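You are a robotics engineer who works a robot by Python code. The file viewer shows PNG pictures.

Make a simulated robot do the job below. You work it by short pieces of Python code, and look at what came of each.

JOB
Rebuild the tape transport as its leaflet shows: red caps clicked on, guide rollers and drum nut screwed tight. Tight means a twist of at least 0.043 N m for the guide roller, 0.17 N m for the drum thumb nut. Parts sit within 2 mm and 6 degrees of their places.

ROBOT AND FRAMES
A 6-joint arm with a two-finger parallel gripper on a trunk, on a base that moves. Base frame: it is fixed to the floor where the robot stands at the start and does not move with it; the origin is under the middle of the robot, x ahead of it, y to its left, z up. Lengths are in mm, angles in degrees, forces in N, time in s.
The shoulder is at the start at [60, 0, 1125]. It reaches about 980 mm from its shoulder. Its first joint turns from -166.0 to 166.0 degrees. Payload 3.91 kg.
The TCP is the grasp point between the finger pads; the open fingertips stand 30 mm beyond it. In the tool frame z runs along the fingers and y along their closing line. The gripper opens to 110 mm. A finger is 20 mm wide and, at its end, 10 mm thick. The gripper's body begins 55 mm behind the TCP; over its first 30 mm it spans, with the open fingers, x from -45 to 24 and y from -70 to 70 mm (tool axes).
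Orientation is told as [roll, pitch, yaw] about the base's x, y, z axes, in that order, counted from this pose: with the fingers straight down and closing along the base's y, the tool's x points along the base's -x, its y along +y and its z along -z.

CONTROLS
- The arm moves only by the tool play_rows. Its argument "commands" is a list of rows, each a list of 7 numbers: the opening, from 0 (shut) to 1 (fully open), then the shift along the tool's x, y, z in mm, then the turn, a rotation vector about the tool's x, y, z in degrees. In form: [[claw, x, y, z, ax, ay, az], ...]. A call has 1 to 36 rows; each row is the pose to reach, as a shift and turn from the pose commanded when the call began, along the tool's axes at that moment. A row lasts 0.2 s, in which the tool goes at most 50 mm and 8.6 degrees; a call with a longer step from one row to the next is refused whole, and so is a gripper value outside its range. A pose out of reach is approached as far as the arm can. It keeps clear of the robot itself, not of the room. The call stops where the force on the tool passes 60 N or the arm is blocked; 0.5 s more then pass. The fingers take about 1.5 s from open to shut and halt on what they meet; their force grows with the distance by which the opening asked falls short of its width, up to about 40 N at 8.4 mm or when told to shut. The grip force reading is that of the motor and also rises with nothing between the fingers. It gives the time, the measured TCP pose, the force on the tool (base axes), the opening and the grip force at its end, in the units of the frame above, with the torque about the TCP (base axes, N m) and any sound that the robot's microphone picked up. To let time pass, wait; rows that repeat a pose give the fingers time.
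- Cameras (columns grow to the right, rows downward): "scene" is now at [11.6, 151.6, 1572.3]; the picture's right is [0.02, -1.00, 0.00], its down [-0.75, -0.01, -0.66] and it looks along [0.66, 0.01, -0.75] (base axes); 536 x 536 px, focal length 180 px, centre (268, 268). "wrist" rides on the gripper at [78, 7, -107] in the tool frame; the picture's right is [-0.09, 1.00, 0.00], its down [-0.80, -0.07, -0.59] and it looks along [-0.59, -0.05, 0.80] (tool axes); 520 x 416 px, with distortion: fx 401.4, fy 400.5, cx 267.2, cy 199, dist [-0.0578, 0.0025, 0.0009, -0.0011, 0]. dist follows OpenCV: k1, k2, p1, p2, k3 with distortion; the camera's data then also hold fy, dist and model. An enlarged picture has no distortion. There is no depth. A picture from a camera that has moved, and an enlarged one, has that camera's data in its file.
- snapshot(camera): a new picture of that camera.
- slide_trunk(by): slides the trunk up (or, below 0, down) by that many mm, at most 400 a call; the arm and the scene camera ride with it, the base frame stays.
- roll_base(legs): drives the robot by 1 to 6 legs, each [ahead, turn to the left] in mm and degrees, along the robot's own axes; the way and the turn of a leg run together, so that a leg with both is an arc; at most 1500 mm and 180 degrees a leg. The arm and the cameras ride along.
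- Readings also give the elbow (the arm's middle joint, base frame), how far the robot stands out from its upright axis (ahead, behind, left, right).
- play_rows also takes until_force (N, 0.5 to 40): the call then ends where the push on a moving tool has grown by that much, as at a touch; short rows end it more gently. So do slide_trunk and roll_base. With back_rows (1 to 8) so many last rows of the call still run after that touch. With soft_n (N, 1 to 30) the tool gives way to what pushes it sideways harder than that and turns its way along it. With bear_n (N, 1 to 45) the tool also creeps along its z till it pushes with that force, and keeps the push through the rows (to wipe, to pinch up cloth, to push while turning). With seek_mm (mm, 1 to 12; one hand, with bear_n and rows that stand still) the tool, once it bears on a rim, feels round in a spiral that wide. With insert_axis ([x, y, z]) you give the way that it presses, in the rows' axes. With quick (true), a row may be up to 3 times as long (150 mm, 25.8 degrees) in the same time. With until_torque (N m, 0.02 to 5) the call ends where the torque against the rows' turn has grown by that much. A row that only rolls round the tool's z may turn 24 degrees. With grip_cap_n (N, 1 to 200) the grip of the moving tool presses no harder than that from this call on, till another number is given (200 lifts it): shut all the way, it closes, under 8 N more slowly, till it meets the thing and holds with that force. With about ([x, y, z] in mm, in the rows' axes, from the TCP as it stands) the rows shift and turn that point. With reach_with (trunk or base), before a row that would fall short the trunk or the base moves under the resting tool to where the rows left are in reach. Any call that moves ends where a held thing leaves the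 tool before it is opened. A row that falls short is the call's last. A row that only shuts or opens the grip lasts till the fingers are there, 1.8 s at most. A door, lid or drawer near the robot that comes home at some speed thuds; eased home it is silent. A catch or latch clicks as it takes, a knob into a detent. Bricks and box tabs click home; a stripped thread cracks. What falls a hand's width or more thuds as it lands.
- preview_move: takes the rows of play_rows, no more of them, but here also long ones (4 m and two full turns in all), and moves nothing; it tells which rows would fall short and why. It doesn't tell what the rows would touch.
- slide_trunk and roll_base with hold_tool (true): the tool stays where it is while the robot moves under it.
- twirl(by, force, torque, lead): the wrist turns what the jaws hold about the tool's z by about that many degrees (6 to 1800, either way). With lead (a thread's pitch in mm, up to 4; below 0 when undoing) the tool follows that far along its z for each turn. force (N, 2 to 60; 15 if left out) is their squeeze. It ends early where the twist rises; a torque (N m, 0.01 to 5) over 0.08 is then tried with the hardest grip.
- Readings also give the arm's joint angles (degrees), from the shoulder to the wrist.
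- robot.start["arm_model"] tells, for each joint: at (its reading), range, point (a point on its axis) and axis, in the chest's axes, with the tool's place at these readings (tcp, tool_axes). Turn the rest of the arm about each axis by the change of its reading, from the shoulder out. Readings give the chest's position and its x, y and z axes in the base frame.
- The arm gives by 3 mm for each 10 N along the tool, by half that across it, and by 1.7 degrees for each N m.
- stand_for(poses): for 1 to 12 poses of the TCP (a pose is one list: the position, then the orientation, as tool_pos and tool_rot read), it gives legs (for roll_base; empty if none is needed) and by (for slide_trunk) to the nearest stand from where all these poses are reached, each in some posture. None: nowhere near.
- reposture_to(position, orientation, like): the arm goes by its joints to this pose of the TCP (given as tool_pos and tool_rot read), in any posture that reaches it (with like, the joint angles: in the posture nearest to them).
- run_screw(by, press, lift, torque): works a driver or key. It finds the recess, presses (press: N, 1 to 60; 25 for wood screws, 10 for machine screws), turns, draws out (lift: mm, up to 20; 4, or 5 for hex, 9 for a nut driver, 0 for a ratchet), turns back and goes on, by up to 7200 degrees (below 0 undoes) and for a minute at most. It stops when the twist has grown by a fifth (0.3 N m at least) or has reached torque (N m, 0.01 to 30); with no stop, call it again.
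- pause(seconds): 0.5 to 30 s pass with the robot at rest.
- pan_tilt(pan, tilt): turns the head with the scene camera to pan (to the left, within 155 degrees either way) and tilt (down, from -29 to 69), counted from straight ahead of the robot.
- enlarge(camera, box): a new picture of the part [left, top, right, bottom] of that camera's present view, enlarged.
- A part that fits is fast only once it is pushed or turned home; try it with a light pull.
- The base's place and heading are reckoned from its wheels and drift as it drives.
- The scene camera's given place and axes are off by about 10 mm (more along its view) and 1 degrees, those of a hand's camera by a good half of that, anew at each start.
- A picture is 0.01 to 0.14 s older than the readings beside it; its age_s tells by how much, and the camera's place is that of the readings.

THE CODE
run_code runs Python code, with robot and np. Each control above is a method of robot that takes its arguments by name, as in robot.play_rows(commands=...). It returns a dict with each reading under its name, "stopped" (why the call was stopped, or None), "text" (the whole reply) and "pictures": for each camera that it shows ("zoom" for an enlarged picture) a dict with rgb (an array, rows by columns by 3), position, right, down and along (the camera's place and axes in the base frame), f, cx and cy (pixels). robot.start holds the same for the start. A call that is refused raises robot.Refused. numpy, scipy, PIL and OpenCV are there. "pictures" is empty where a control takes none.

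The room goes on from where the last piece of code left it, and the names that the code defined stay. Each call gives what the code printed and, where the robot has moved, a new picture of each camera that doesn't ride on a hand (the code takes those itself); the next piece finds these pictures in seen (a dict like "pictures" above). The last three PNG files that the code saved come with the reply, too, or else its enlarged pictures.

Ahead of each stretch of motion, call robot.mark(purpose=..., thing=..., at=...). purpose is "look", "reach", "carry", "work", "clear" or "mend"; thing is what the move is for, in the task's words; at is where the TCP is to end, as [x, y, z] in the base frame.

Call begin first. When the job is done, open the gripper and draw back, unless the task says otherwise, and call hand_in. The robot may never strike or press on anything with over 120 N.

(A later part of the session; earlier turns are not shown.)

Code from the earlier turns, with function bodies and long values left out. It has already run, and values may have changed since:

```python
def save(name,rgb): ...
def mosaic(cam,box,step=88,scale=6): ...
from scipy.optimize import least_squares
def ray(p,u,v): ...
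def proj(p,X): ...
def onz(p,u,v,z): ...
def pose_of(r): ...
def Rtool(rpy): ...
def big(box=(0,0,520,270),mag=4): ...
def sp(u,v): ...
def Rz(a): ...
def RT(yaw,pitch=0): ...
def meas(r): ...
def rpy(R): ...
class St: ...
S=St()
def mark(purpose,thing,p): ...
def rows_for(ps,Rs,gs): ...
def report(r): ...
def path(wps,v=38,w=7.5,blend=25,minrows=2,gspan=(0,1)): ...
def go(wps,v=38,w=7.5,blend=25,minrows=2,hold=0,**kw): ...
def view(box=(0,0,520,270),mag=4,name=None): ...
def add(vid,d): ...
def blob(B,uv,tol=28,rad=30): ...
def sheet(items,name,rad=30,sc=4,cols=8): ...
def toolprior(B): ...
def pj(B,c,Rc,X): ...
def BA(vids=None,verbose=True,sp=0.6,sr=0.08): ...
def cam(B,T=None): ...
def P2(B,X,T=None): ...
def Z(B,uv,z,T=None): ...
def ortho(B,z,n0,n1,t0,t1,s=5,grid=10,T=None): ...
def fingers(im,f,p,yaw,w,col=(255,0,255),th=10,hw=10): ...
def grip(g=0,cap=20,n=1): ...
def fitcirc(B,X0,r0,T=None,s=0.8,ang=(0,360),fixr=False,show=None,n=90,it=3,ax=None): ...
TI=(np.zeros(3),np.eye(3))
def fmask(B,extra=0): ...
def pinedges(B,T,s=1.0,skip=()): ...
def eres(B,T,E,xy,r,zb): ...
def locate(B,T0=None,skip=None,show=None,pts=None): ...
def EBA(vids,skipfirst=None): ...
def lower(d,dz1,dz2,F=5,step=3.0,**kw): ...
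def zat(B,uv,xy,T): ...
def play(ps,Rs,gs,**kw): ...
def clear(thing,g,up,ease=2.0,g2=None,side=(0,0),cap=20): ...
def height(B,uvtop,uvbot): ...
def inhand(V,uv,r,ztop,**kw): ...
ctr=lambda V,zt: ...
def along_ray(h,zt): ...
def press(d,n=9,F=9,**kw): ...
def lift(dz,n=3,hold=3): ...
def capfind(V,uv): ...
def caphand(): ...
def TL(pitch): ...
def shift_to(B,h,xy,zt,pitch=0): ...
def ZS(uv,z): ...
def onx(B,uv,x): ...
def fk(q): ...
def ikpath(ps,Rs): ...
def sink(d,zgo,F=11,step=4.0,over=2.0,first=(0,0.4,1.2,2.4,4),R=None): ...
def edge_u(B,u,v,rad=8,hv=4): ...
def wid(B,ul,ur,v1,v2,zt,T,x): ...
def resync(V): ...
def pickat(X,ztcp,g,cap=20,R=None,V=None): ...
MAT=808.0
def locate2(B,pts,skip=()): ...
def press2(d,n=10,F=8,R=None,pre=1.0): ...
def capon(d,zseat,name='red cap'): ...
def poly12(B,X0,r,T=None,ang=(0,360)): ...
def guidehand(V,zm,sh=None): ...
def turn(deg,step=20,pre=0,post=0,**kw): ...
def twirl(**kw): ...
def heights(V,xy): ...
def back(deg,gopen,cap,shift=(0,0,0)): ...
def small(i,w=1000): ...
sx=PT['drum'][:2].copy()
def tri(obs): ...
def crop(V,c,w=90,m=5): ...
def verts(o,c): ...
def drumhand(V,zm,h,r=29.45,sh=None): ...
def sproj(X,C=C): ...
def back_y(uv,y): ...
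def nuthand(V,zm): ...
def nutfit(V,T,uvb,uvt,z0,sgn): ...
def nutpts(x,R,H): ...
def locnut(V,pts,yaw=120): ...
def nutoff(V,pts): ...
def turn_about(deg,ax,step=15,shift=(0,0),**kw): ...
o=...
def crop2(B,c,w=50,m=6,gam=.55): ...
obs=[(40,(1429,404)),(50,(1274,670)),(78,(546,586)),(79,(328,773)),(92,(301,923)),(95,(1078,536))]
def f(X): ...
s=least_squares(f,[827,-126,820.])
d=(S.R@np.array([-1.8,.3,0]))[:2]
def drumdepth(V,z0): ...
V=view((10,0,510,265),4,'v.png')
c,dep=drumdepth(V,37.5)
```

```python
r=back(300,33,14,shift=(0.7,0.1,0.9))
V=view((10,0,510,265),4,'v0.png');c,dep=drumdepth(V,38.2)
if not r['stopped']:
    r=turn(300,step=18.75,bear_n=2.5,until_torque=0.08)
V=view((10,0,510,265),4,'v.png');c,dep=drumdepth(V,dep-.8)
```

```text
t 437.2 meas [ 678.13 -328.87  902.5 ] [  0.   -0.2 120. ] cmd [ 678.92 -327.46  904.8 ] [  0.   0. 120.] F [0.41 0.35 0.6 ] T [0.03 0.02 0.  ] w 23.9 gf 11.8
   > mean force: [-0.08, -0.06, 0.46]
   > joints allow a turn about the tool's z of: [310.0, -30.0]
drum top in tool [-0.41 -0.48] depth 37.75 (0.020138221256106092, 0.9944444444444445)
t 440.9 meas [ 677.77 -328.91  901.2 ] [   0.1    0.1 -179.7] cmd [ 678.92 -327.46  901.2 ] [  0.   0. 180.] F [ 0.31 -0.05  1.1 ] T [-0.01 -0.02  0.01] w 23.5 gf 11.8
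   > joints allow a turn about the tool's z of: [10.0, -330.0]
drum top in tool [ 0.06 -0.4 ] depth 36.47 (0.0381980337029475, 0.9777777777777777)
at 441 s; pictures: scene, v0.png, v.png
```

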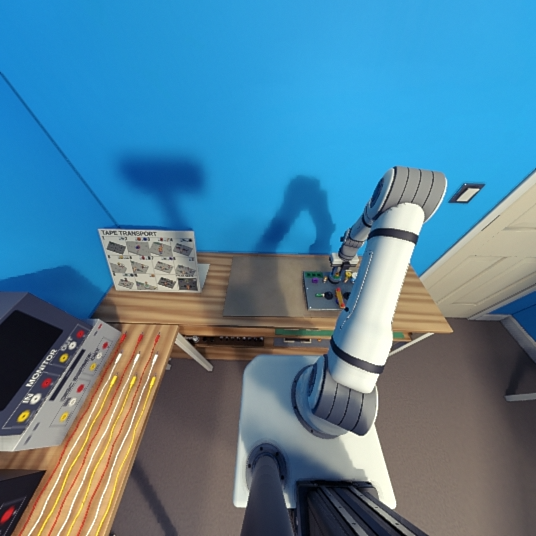

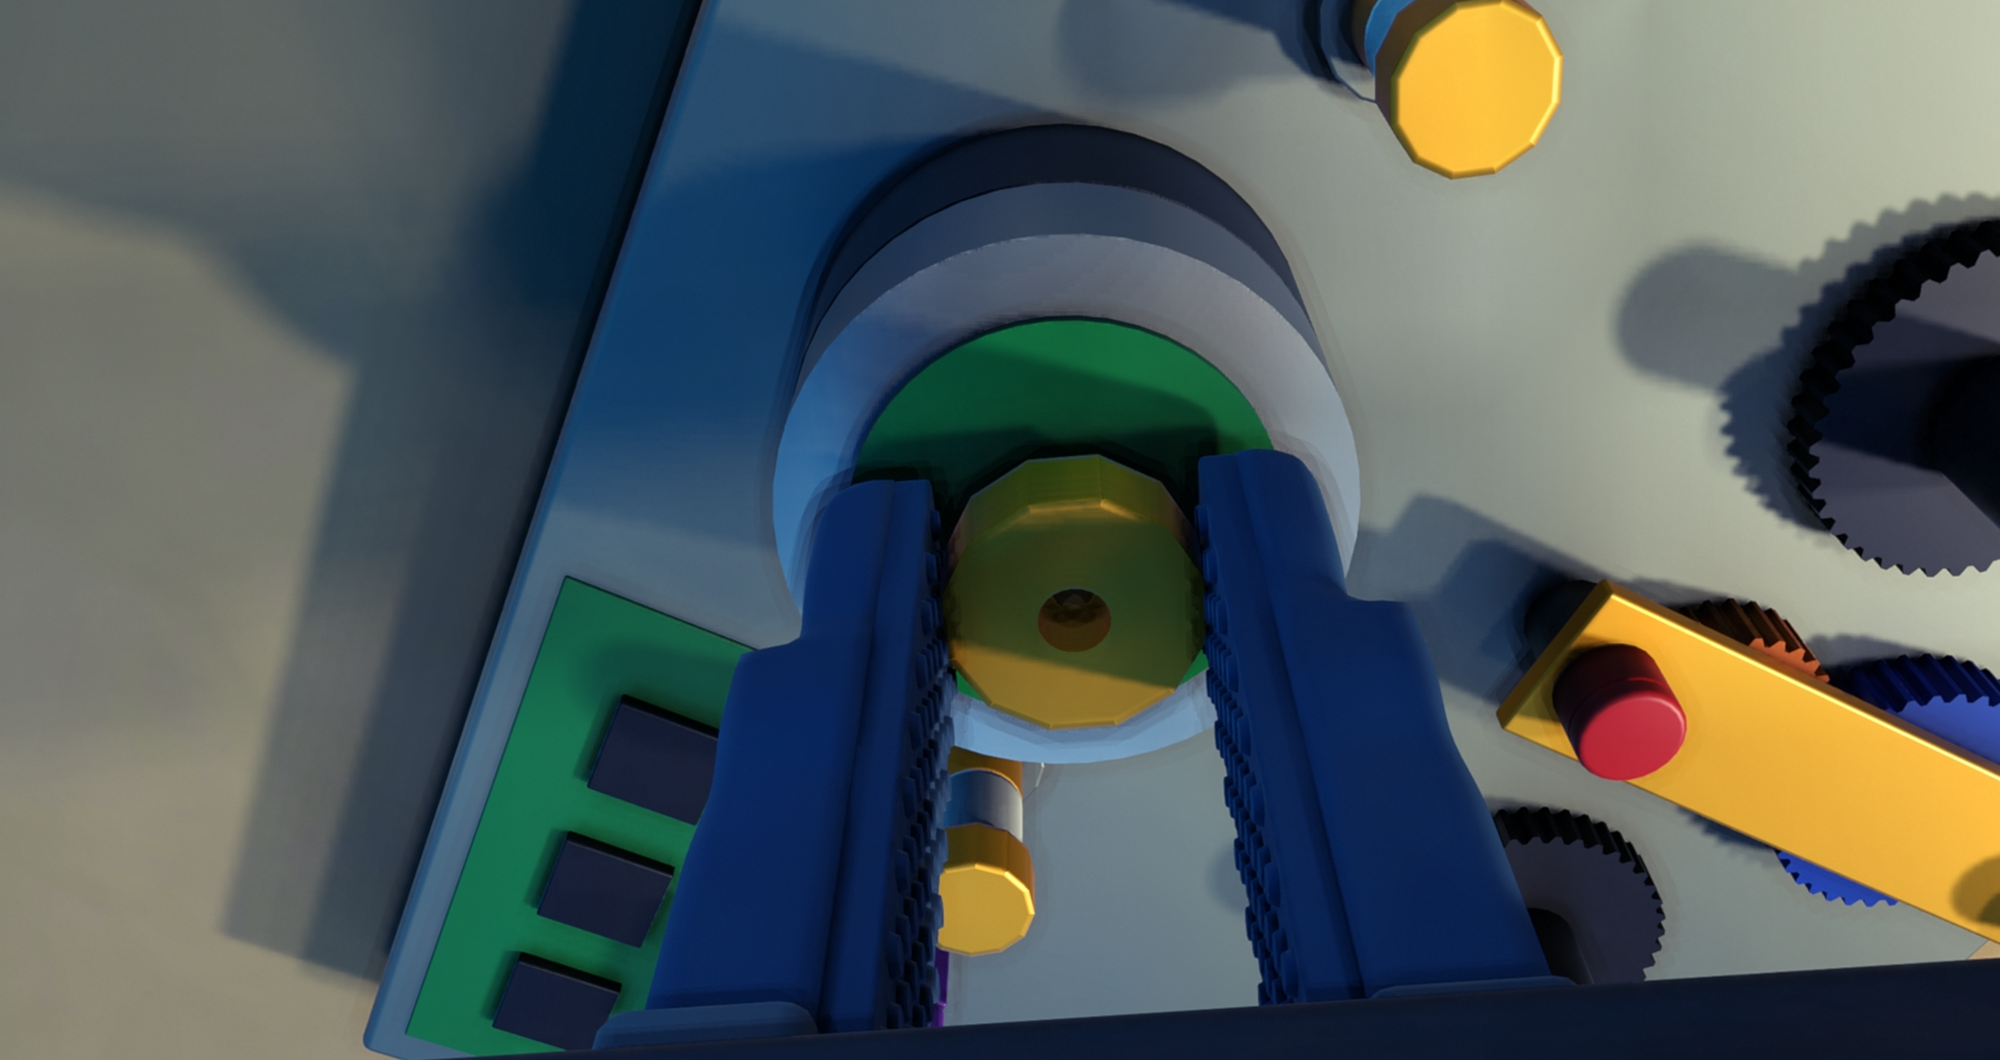

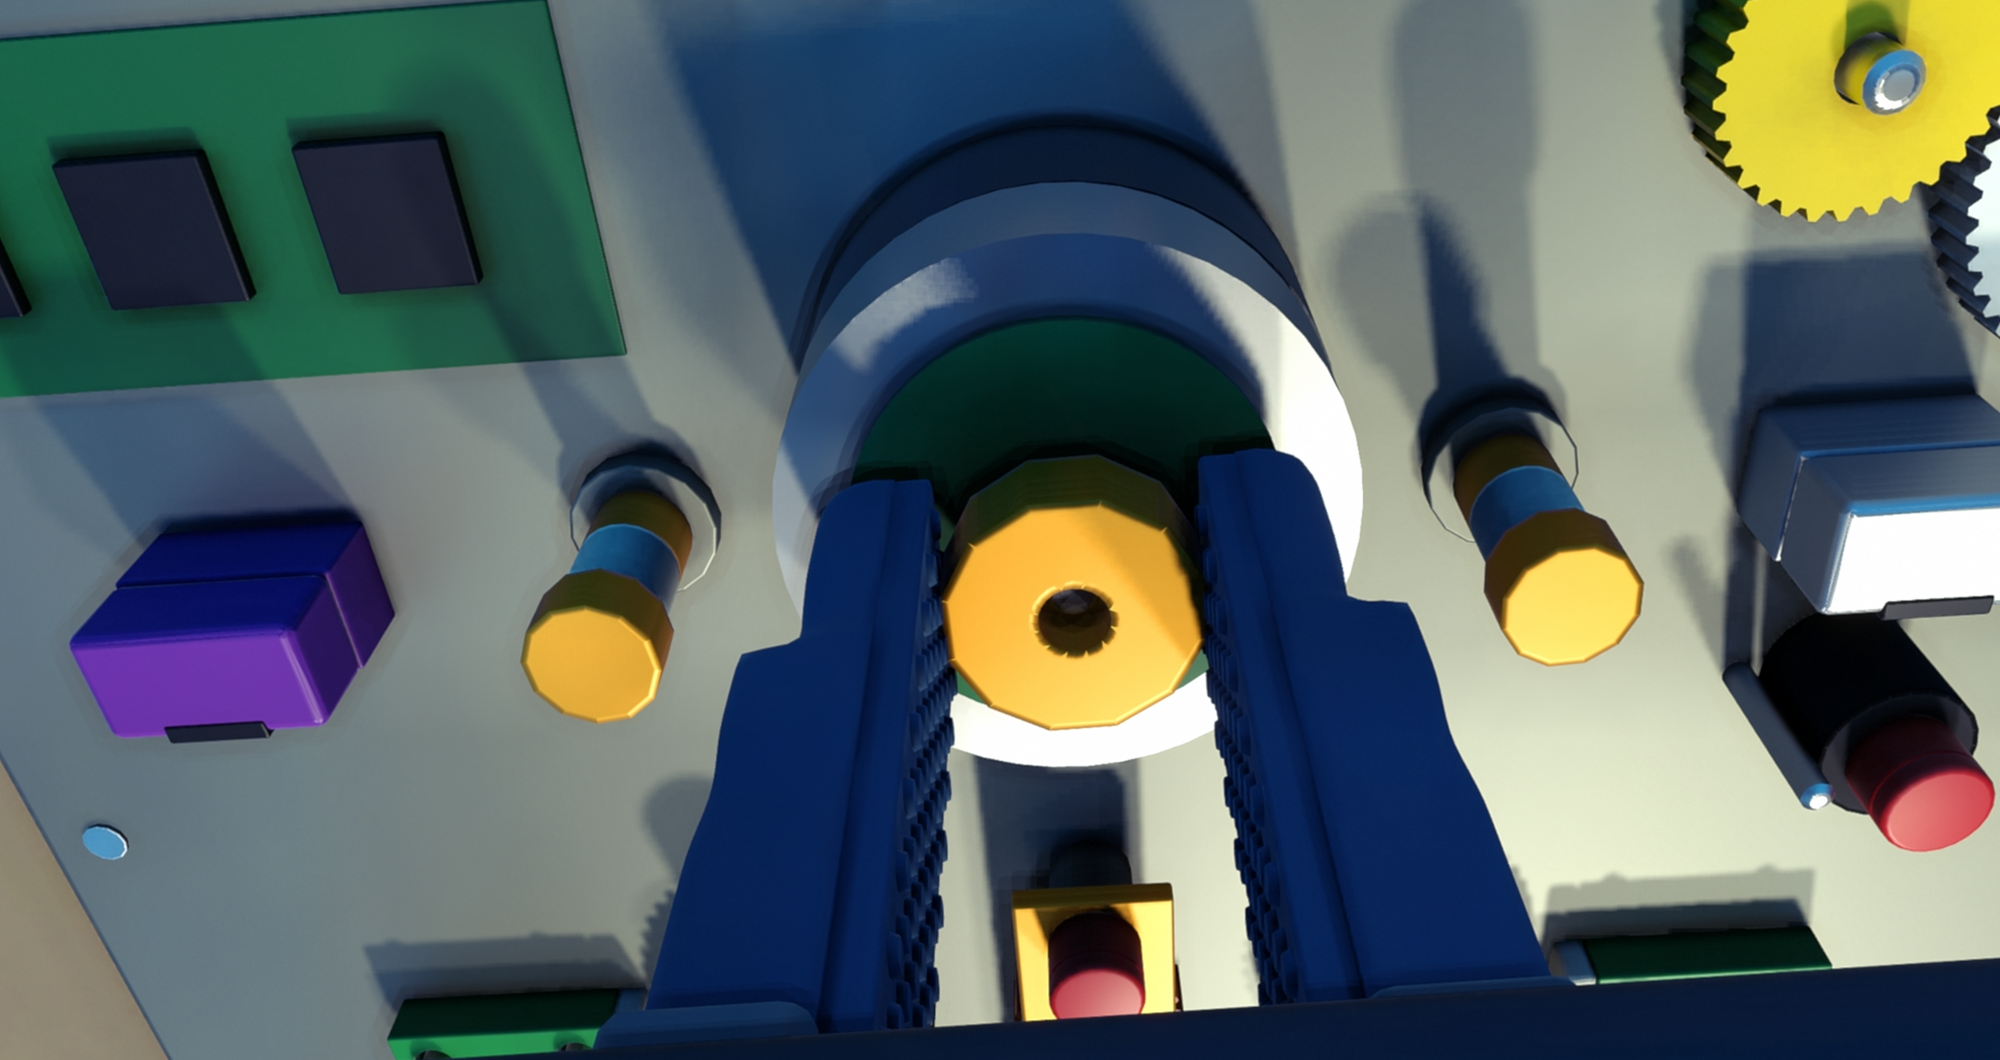

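```python
r=back(300,33,14,shift=(0,0,0.5))
V=view((10,0,510,265),4,'v0.png');c,dep=drumdepth(V,36.6)
if not r['stopped']:
    r=turn(300,step=18.75,bear_n=2.5,until_torque=0.08)
V=view((10,0,510,265),4,'v.png');c,dep=drumdepth(V,dep-.8)
save('c.png',np.hstack([crop(B,(1075,560),220,1.5) for B in (S.views[-5],S.views[-3],S.views[-1])]))
```

```text
t 445.8 meas [ 677.98 -329.36  901.2 ] [ -0.1  -0.1 120.2] cmd [ 678.92 -327.46  901.7 ] [  0.   0. 120.] F [-0.59 -0.25  0.1 ] T [-0.03  0.01 -0.01] w 23.7 gf 11.7
   > mean force: [-0.11, -0.29, 0.16]
   > joints allow a turn about the tool's z of: [310.0, -30.0]
drum top in tool [-0.79 -0.48] depth 36.73 (0.019976721806987285, 0.9888888888888889)
t 449.6 meas [ 677.72 -329.    901.7 ] [ -0.1   0.1 179.9] cmd [ 678.92 -327.46  901.7 ] [  0.   0. 180.] F [-0.05 -0.31  2.6 ] T [-0.05 -0.01  0.06] w 24.0 gf 11.6
   > joints allow a turn about the tool's z of: [10.0, -330.0]
drum top in tool [-0.26 -0.33] depth 35.39 (0.020820927594524363, 0.9388888888888889)
at 450 s; pictures: scene, v0.png, v.png, c.png
```

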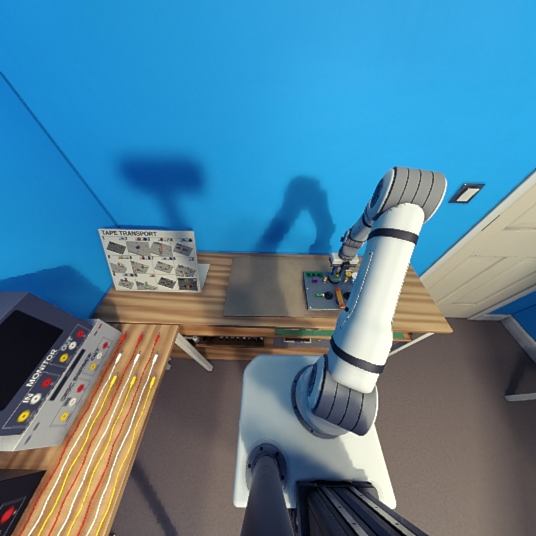

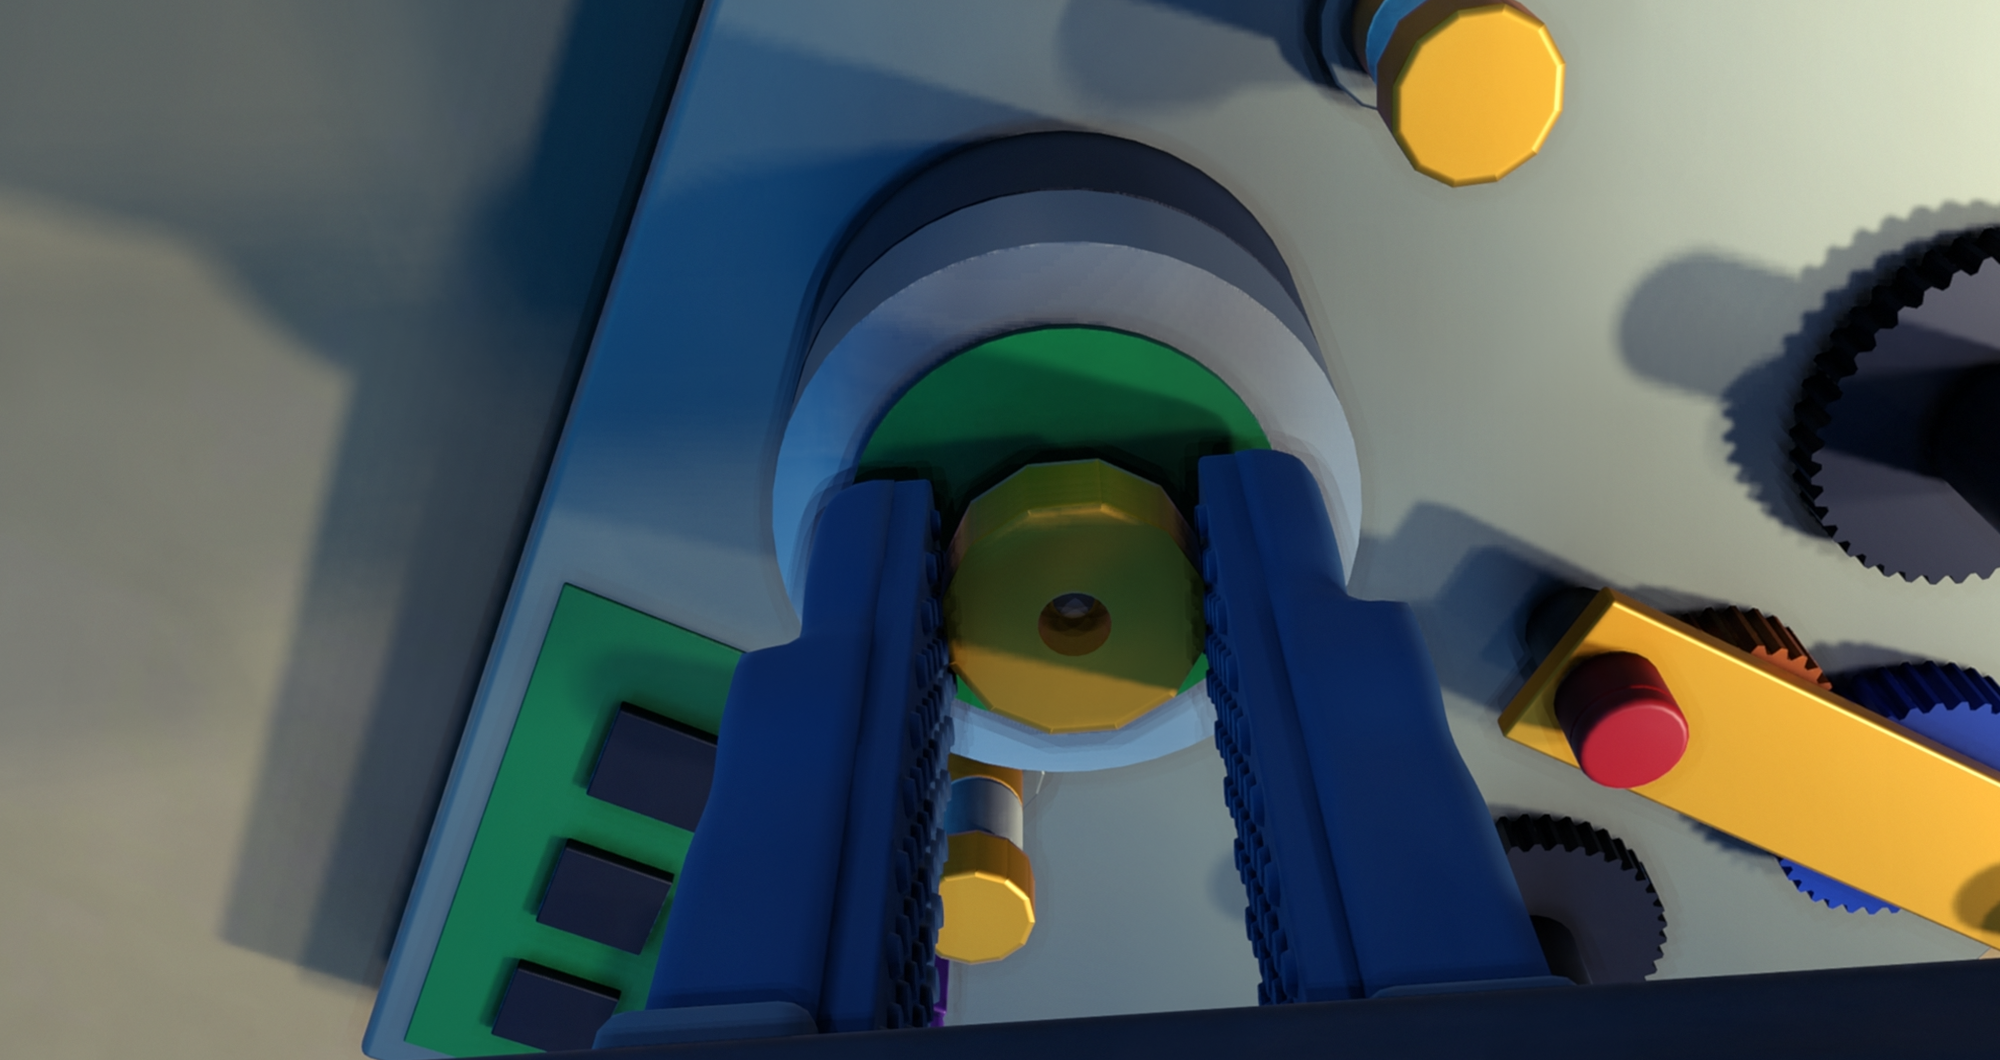

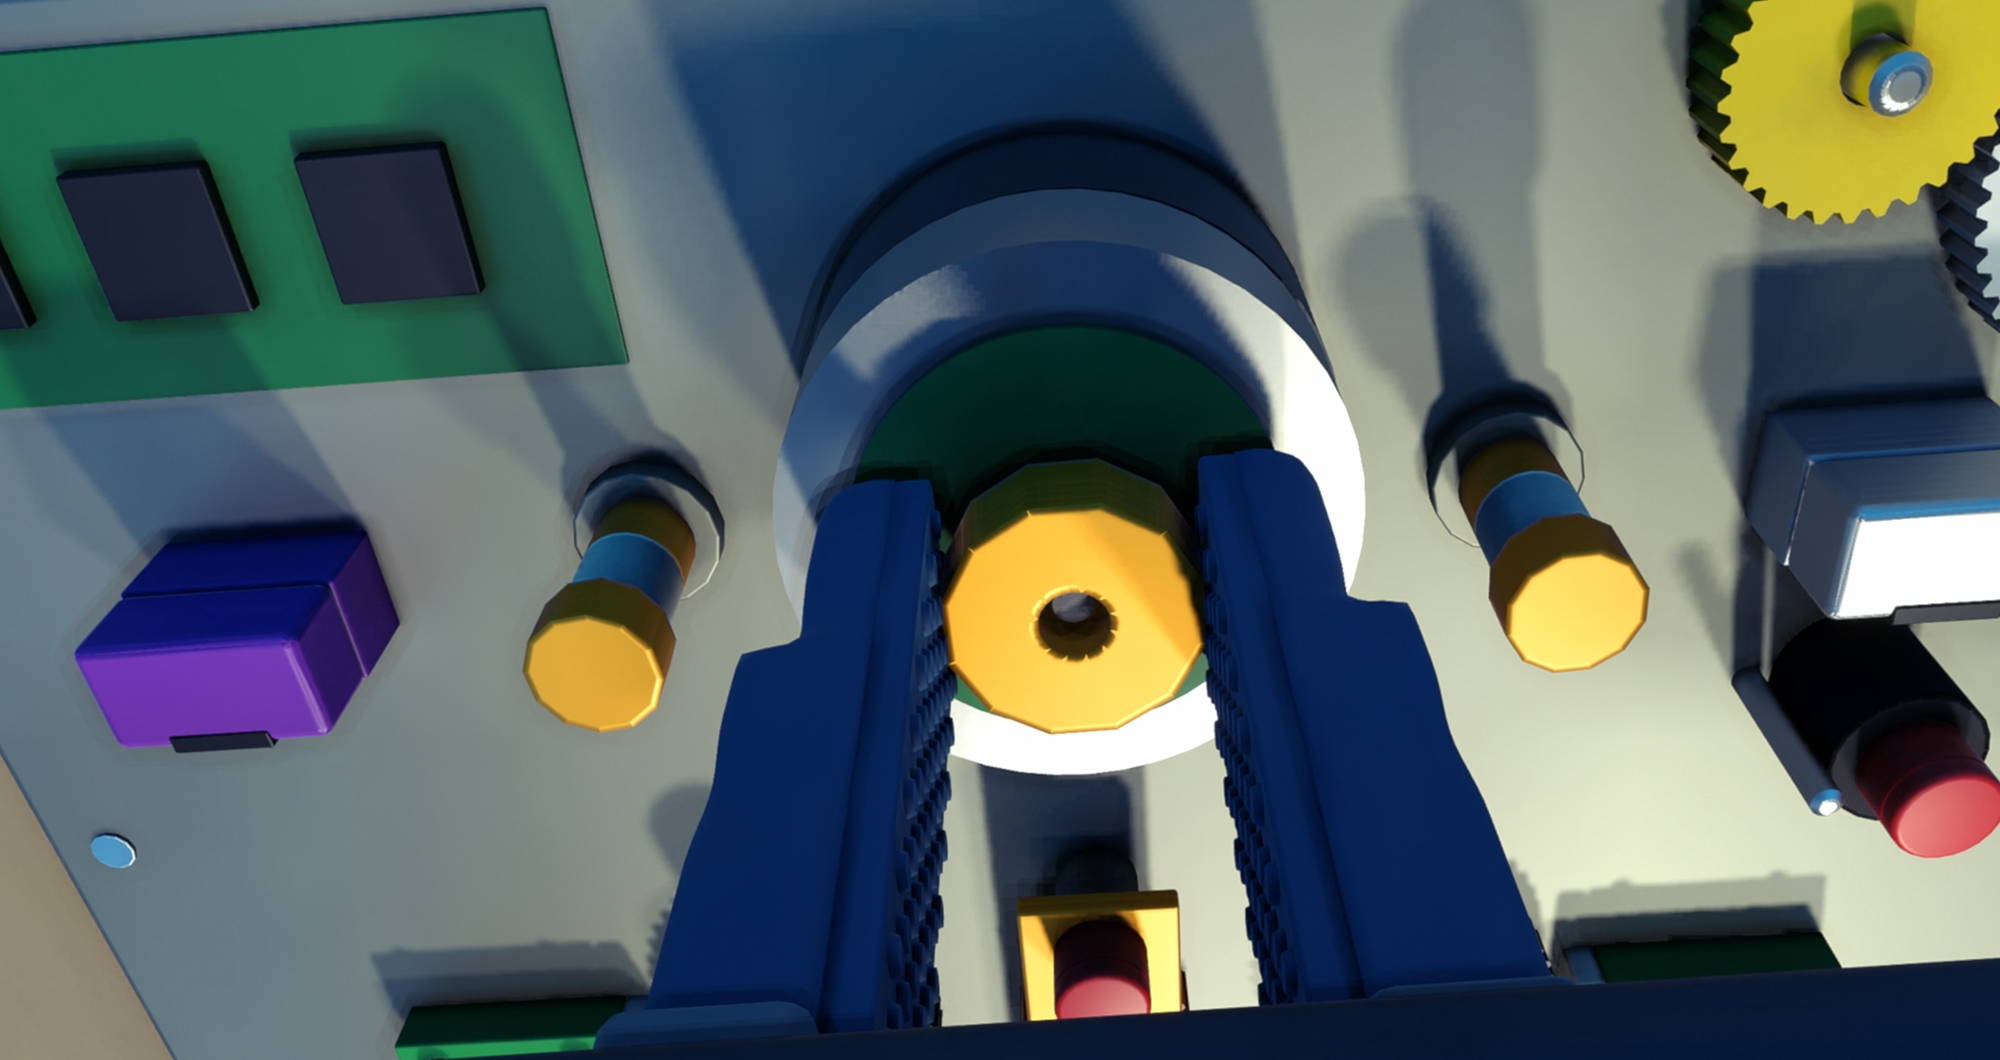

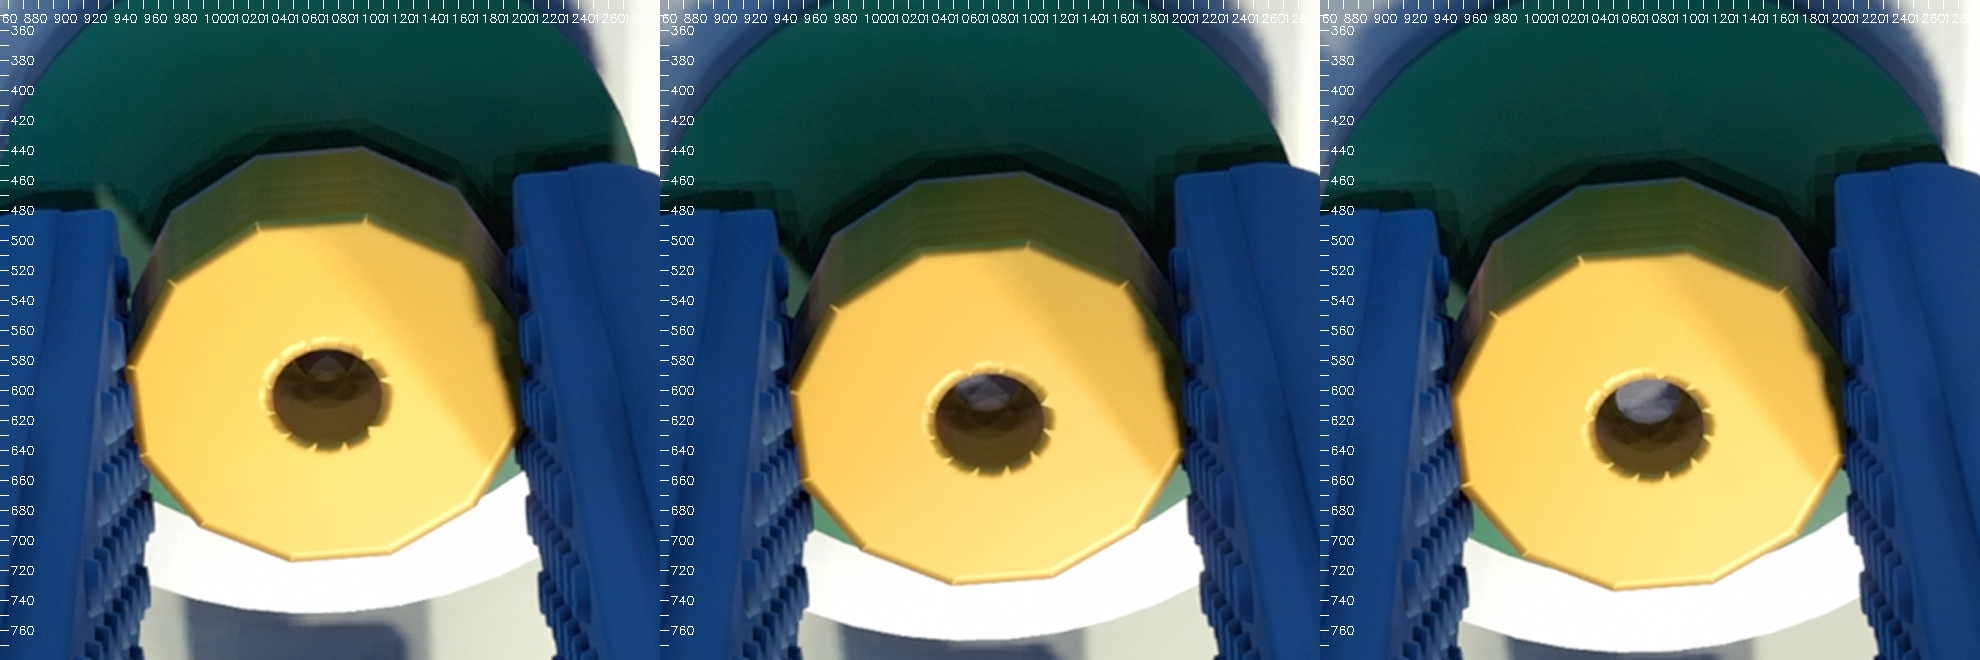

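```python
r=back(300,33,14,shift=(0.1,0.15,0.6))
V=view((10,0,510,265),4);c,dep=drumdepth(V,35.8)
if not r['stopped']:
    r=turn(300,step=16.7,bear_n=2.5,until_torque=0.08)
V=view((10,0,510,265),4,'v.png');c,dep=drumdepth(V,dep-.8)
```

```text
t 454.8 meas [ 677.49 -329.21  901.3 ] [ -0.2   0.1 120.4] cmd [ 679.02 -327.31  902.3 ] [  0.   0. 120.] F [-0.98  0.29  0.4 ] T [ 0.   -0.06 -0.04] w 23.8 gf 11.9
   > mean force: [-0.07, -0.38, 0.12]
   > joints allow a turn about the tool's z of: [310.0, -30.0]
drum top in tool [-0.78 -0.44] depth 35.31 (0.01988212987766147, 0.9833333333333333)
t 458.9 meas [ 679.04 -328.23  899.5 ] [  -0.2    0.2 -179.8] cmd [ 679.02 -327.31  899.5 ] [  0.   0. 180.] F [ 0.16 -0.54  3.9 ] T [-0.02  0.05  0.  ] w 23.8 gf 11.2
   > joints allow a turn about the tool's z of: [10.0, -330.0]
drum top in tool [-0.29 -0.32] depth 34.19 (0.021125958181487547, 0.9777777777777777)
at 459 s; pictures: scene, v.png
```

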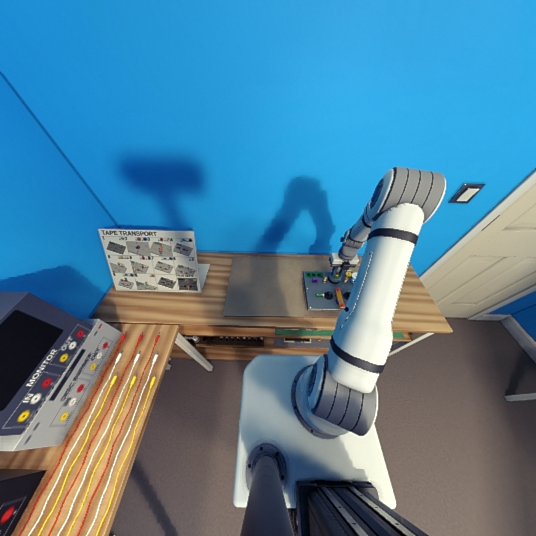

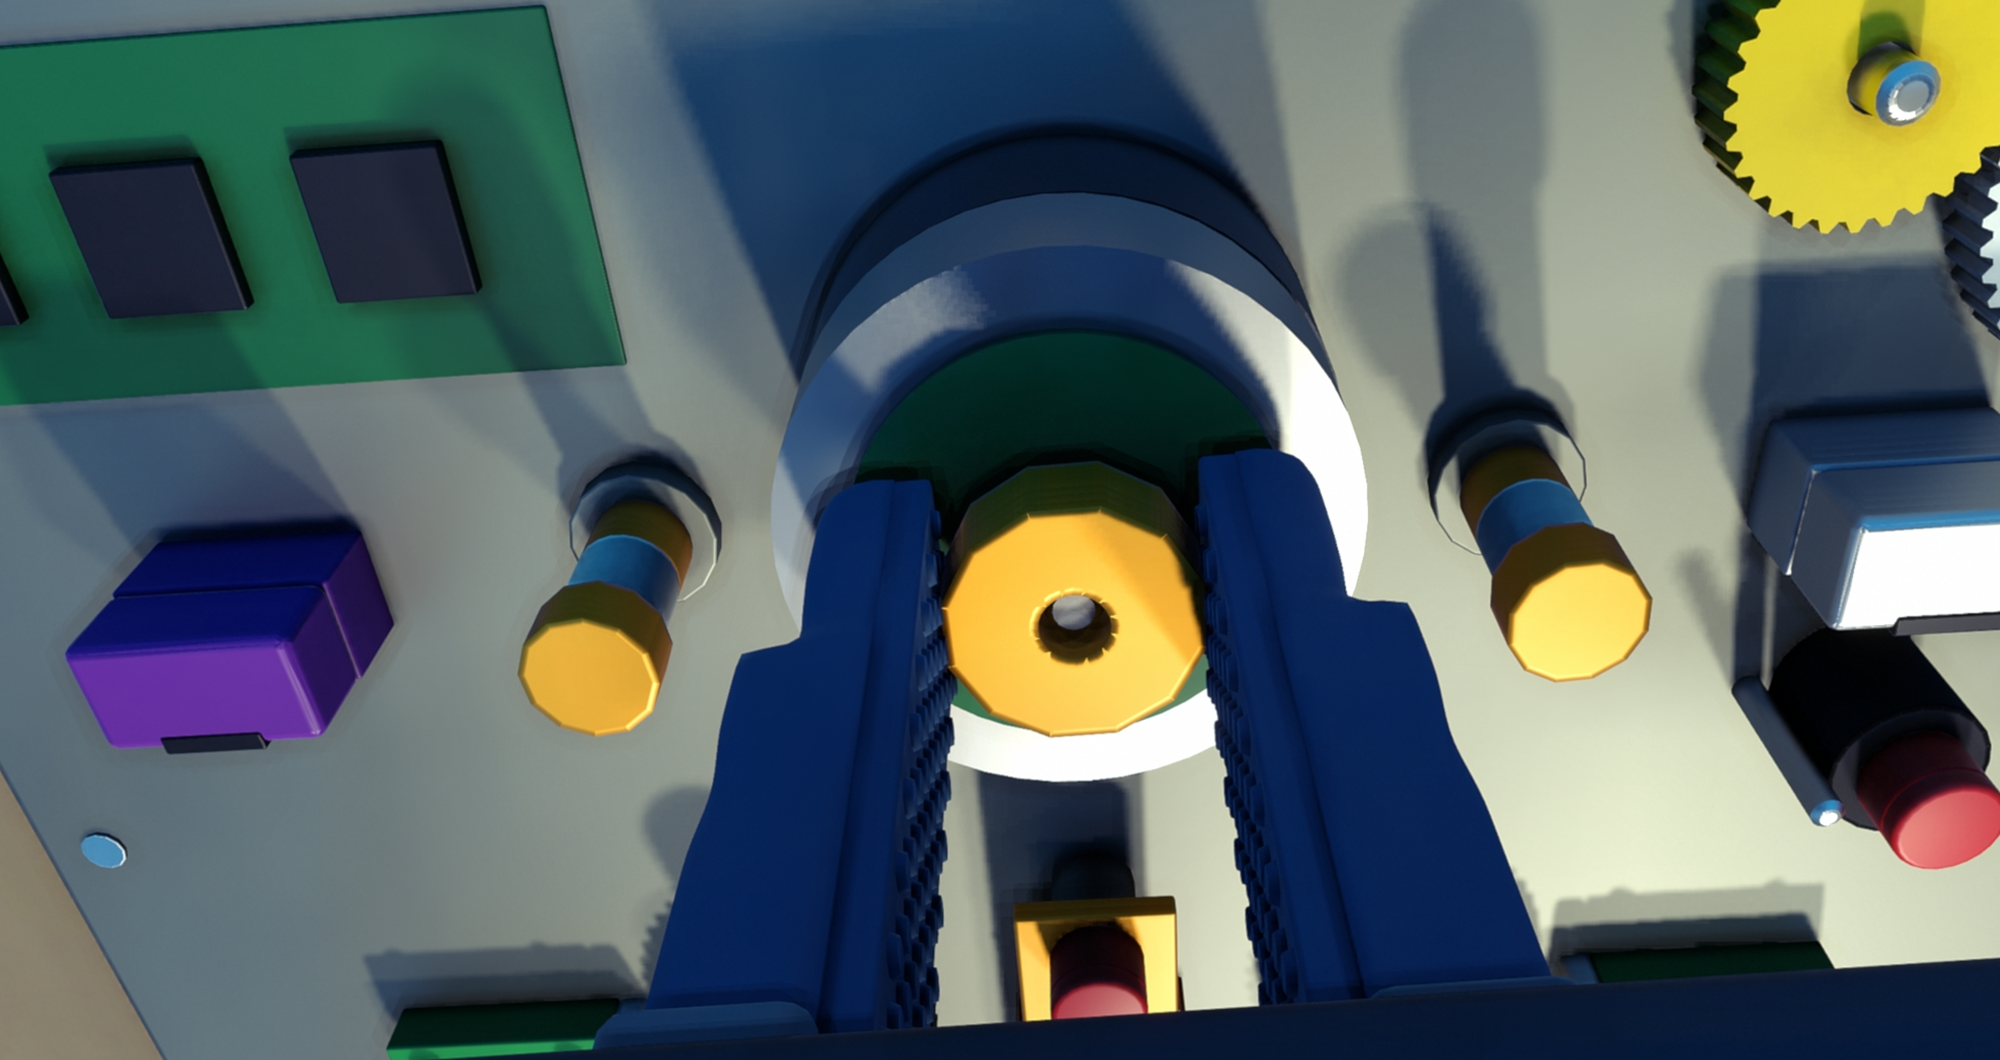

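```python
r=twirl(by=540,force=15,torque=0.25,lead=1.0)
V=view((10,0,510,265),4,'v.png');c,dep=drumdepth(V,34)
```

```text
clock: 505.1
tool_pos: [753.2, 28.9, 897.7]
tool_rot: [0.2, -0.1, 28.1]
wrist_force: [-0.5, 0.0, 0.9]
mean force: [0.19, -0.02, 0.85]
wrist_torque: [0.0, 0.0, -0.02]
gripper_width: 37.1
gripper_force: 0.0
joint angles: [20.3, 42.9, 0.0, 103.9, 0.1, 33.1, -20.4]
elbow: [519.7, -3.1, 1394.0]
trunk travel left (down, up): [-550.0, 60.0]
robot x, y, heading: [170.5, -71.3, 28.0]
stands out: [618.0, 260.0, 263.0, 263.0]
chest position: [171.7, -71.3, 1124.9]
chest axes: [[0.8817, 0.4718, -0.0001], [-0.4718, 0.8817, 0.0], [0.0001, 0.0001, 1.0]]
head pan, tilt: [1.0, 48.8]
stops so far: 1
fingers rolled: 540.0
strokes: 5
[ 678.03 -329.27  897.7 ] [ 0.2 -0.1 -0. ]
drum top in tool [0.07 0.06] depth 37.66 (0.11529210263191558, 0.5111111111111111)
at 505 s; pictures: scene, v.png
```

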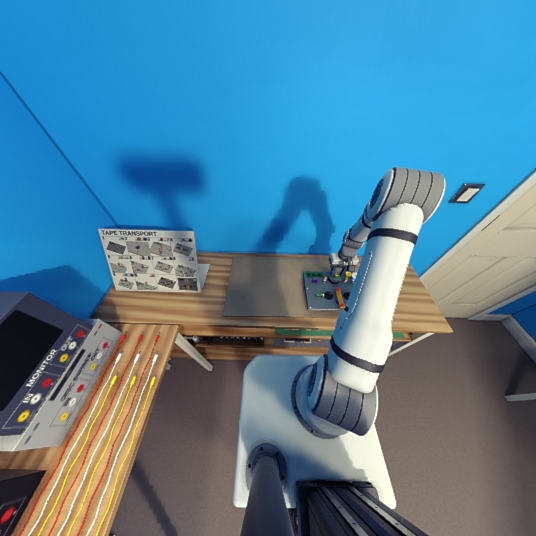

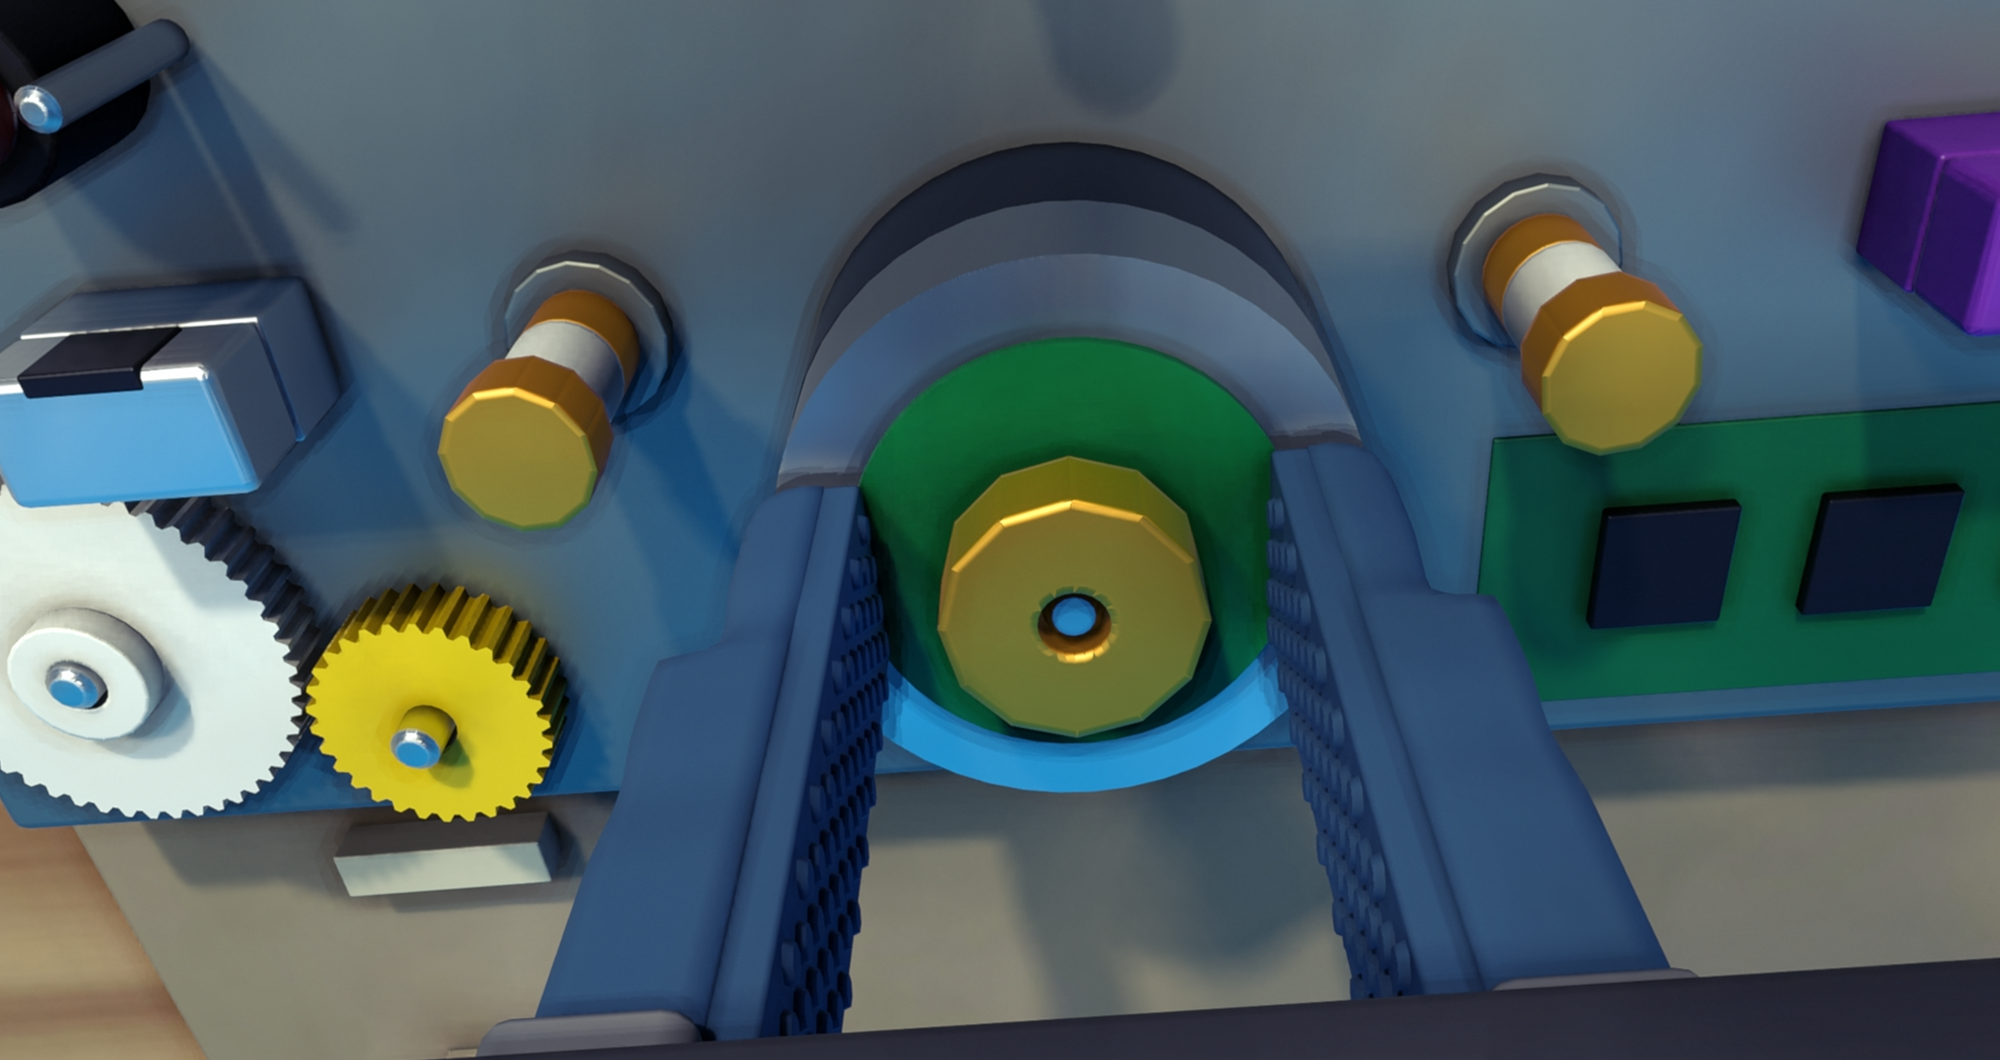

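```python
locate2(V,{'pcb1':(1494,438),'yel':(413,749),'white':(69,688),'capstan':(35,107),'drum':(1073,616)})
o=fitcirc(V,[-.3,0,32.8],29.45,TI,ang=(-50,50,155,205),s=1.2);print(o,(32.8+107)*29.45/o[1]-107)
print('fingertips',V['T'][0][2]-30)
def rel_h(B,uvt,uvb):
    # shaft tip and bore top lie on one axis: the gap between them in the picture gives the depth of the tip
    pass
for B,tipuv in((S.views[-2],(1073,612)),(V,(1073,616))):
    zt=(V['T'][0][2]-877.48) if B is V else 34.19-12.25
    t=fitcirc(B,np.array(Z(B,tipuv,zt,TI)).reshape(-1),1.95,TI,s=.45,ang=(70,290));print('tip',t)
    for dz in(1,2,3,4):
        b=fitcirc(B,[t[0][0]+(dz-2.5)*.55*0,t[0][1],zt-dz],3.35,TI,s=1.2,ang=(60,300));print(dz,b)
save('c.png',np.hstack([crop2(S.views[-2],(1074,622),60,7,.7),crop2(V,(1074,622),60,7,.7)]))
```

```text
Traceback (most recent call last):
  File "code167", line 1, in <module>
    locate2(V,{'pcb1':(1494,438),'yel':(413,749),'white':(69,688),'capstan':(35,107),'drum':(1073,616)})
    ~~~~~~~^^^^^^^^^^^^^^^^^^^^^^^^^^^^^^^^^^^^^^^^^^^^^^^^^^^^^^^^^^^^^^^^^^^^^^^^^^^^^^^^^^^^^^^^^^^^^
  File "code87", line 3, in locate2
    add(B['id'],pts);locate(B,skip=gone|set(skip),pts=pts);print((P2(B,np.array([PT[k] for k in pts]))-np.array(list(pts.values()))).round(1).tolist())
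    ~~~^^^^^^^^^^^^^
  File "code13", line 3, in add
    for k,uv in d.items(): obs.setdefault(k,{})[vid]=np.array(uv,float)
                           ^^^^^^^^^^^^^^
AttributeError: 'list' object has no attribute 'setdefault'
at 505 s; pictures: none, as the robot has not moved
```

```python
obs={}
locate2(V,{'pcb1':(1494,438),'yel':(413,749),'white':(69,688),'capstan':(35,107),'drum':(1073,616)})
o=fitcirc(V,[-.3,0,32.8],29.45,TI,ang=(-50,50,155,205),s=1.2);print(o,(32.8+107)*29.45/o[1]-107)
print('fingertips',V['T'][0][2]-30)
for B,tipuv in((S.views[-2],(1073,612)),(V,(1073,616))):
    zt=(V['T'][0][2]-877.48) if B is V else 34.19-12.25
    t=fitcirc(B,np.array(Z(B,tipuv,zt,TI)).reshape(-1),1.95,TI,s=.45,ang=(70,290));print('tip',t)
    for dz in(1,2,3,4):
        b=fitcirc(B,np.array(Z(B,(1074,624),zt-dz,TI)).reshape(-1),3.35,TI,s=.6,ang=(60,300));print(dz,b)
save('c.png',np.hstack([crop2(S.views[-2],(1074,622),60,7,.7),crop2(V,(1074,622),60,7,.7)]))
```

```text
locate 109 n 0 pins 0 med nan inl nan T-prior [ 0.72  0.44  0.34 -0.07 -0.02  0.09] sd [0.1  0.09 0.14] T [ 677.89 -328.68  898.  ] [0.02 0.03 0.16] T-cmd [-1.13 -1.38  0.3 ]
[[-0.2, -0.6], [-0.2, 1.0], [-0.6, 0.4], [0.1, 1.3], [0.9, -1.8]]
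(array([-0.69,  0.08, 32.8 ]), np.float64(29.520834471249014), 0.019625132985996885, 1.0) 32.46455355148393
fingertips 868.0012694534772
tip (array([-0.81, -0.14, 21.94]), np.float64(2.0296236559336323), 0.006237151652764172, 1.0)
1 (array([-2.49, -0.11, 20.94]), np.float64(3.532619473034438), 0.10034718946258225, 0.5555555555555556)
2 (array([-1.88, -0.1 , 19.94]), np.float64(3.5080707642800517), 0.10597646913213743, 0.5666666666666667)
3 (array([-1.26, -0.09, 18.94]), np.float64(3.4840685374467664), 0.10331107516377247, 0.5555555555555556)
4 (array([-0.67, -0.05, 17.94]), np.float64(3.447318977370315), 0.1027338558263362, 0.5666666666666667)
tip (array([-0.58, -0.14, 20.52]), np.float64(2.052350263808327), 0.006243341866554841, 1.0)
1 (array([-0.72, -0.16, 19.52]), np.float64(3.3405311467680003), 0.03969295232843373, 1.0)
2 (array([-0.12, -0.14, 18.52]), np.float64(3.3155506514739725), 0.04351111900998683, 1.0)
3 (array([ 0.49, -0.12, 17.52]), np.float64(3.2900062925941236), 0.040444267981387894, 1.0)
4 (array([ 1.1 , -0.11, 16.52]), np.float64(3.2636227928579666), 0.04213810636820425, 0.9888888888888889)
at 505 s; pictures: c.png
```

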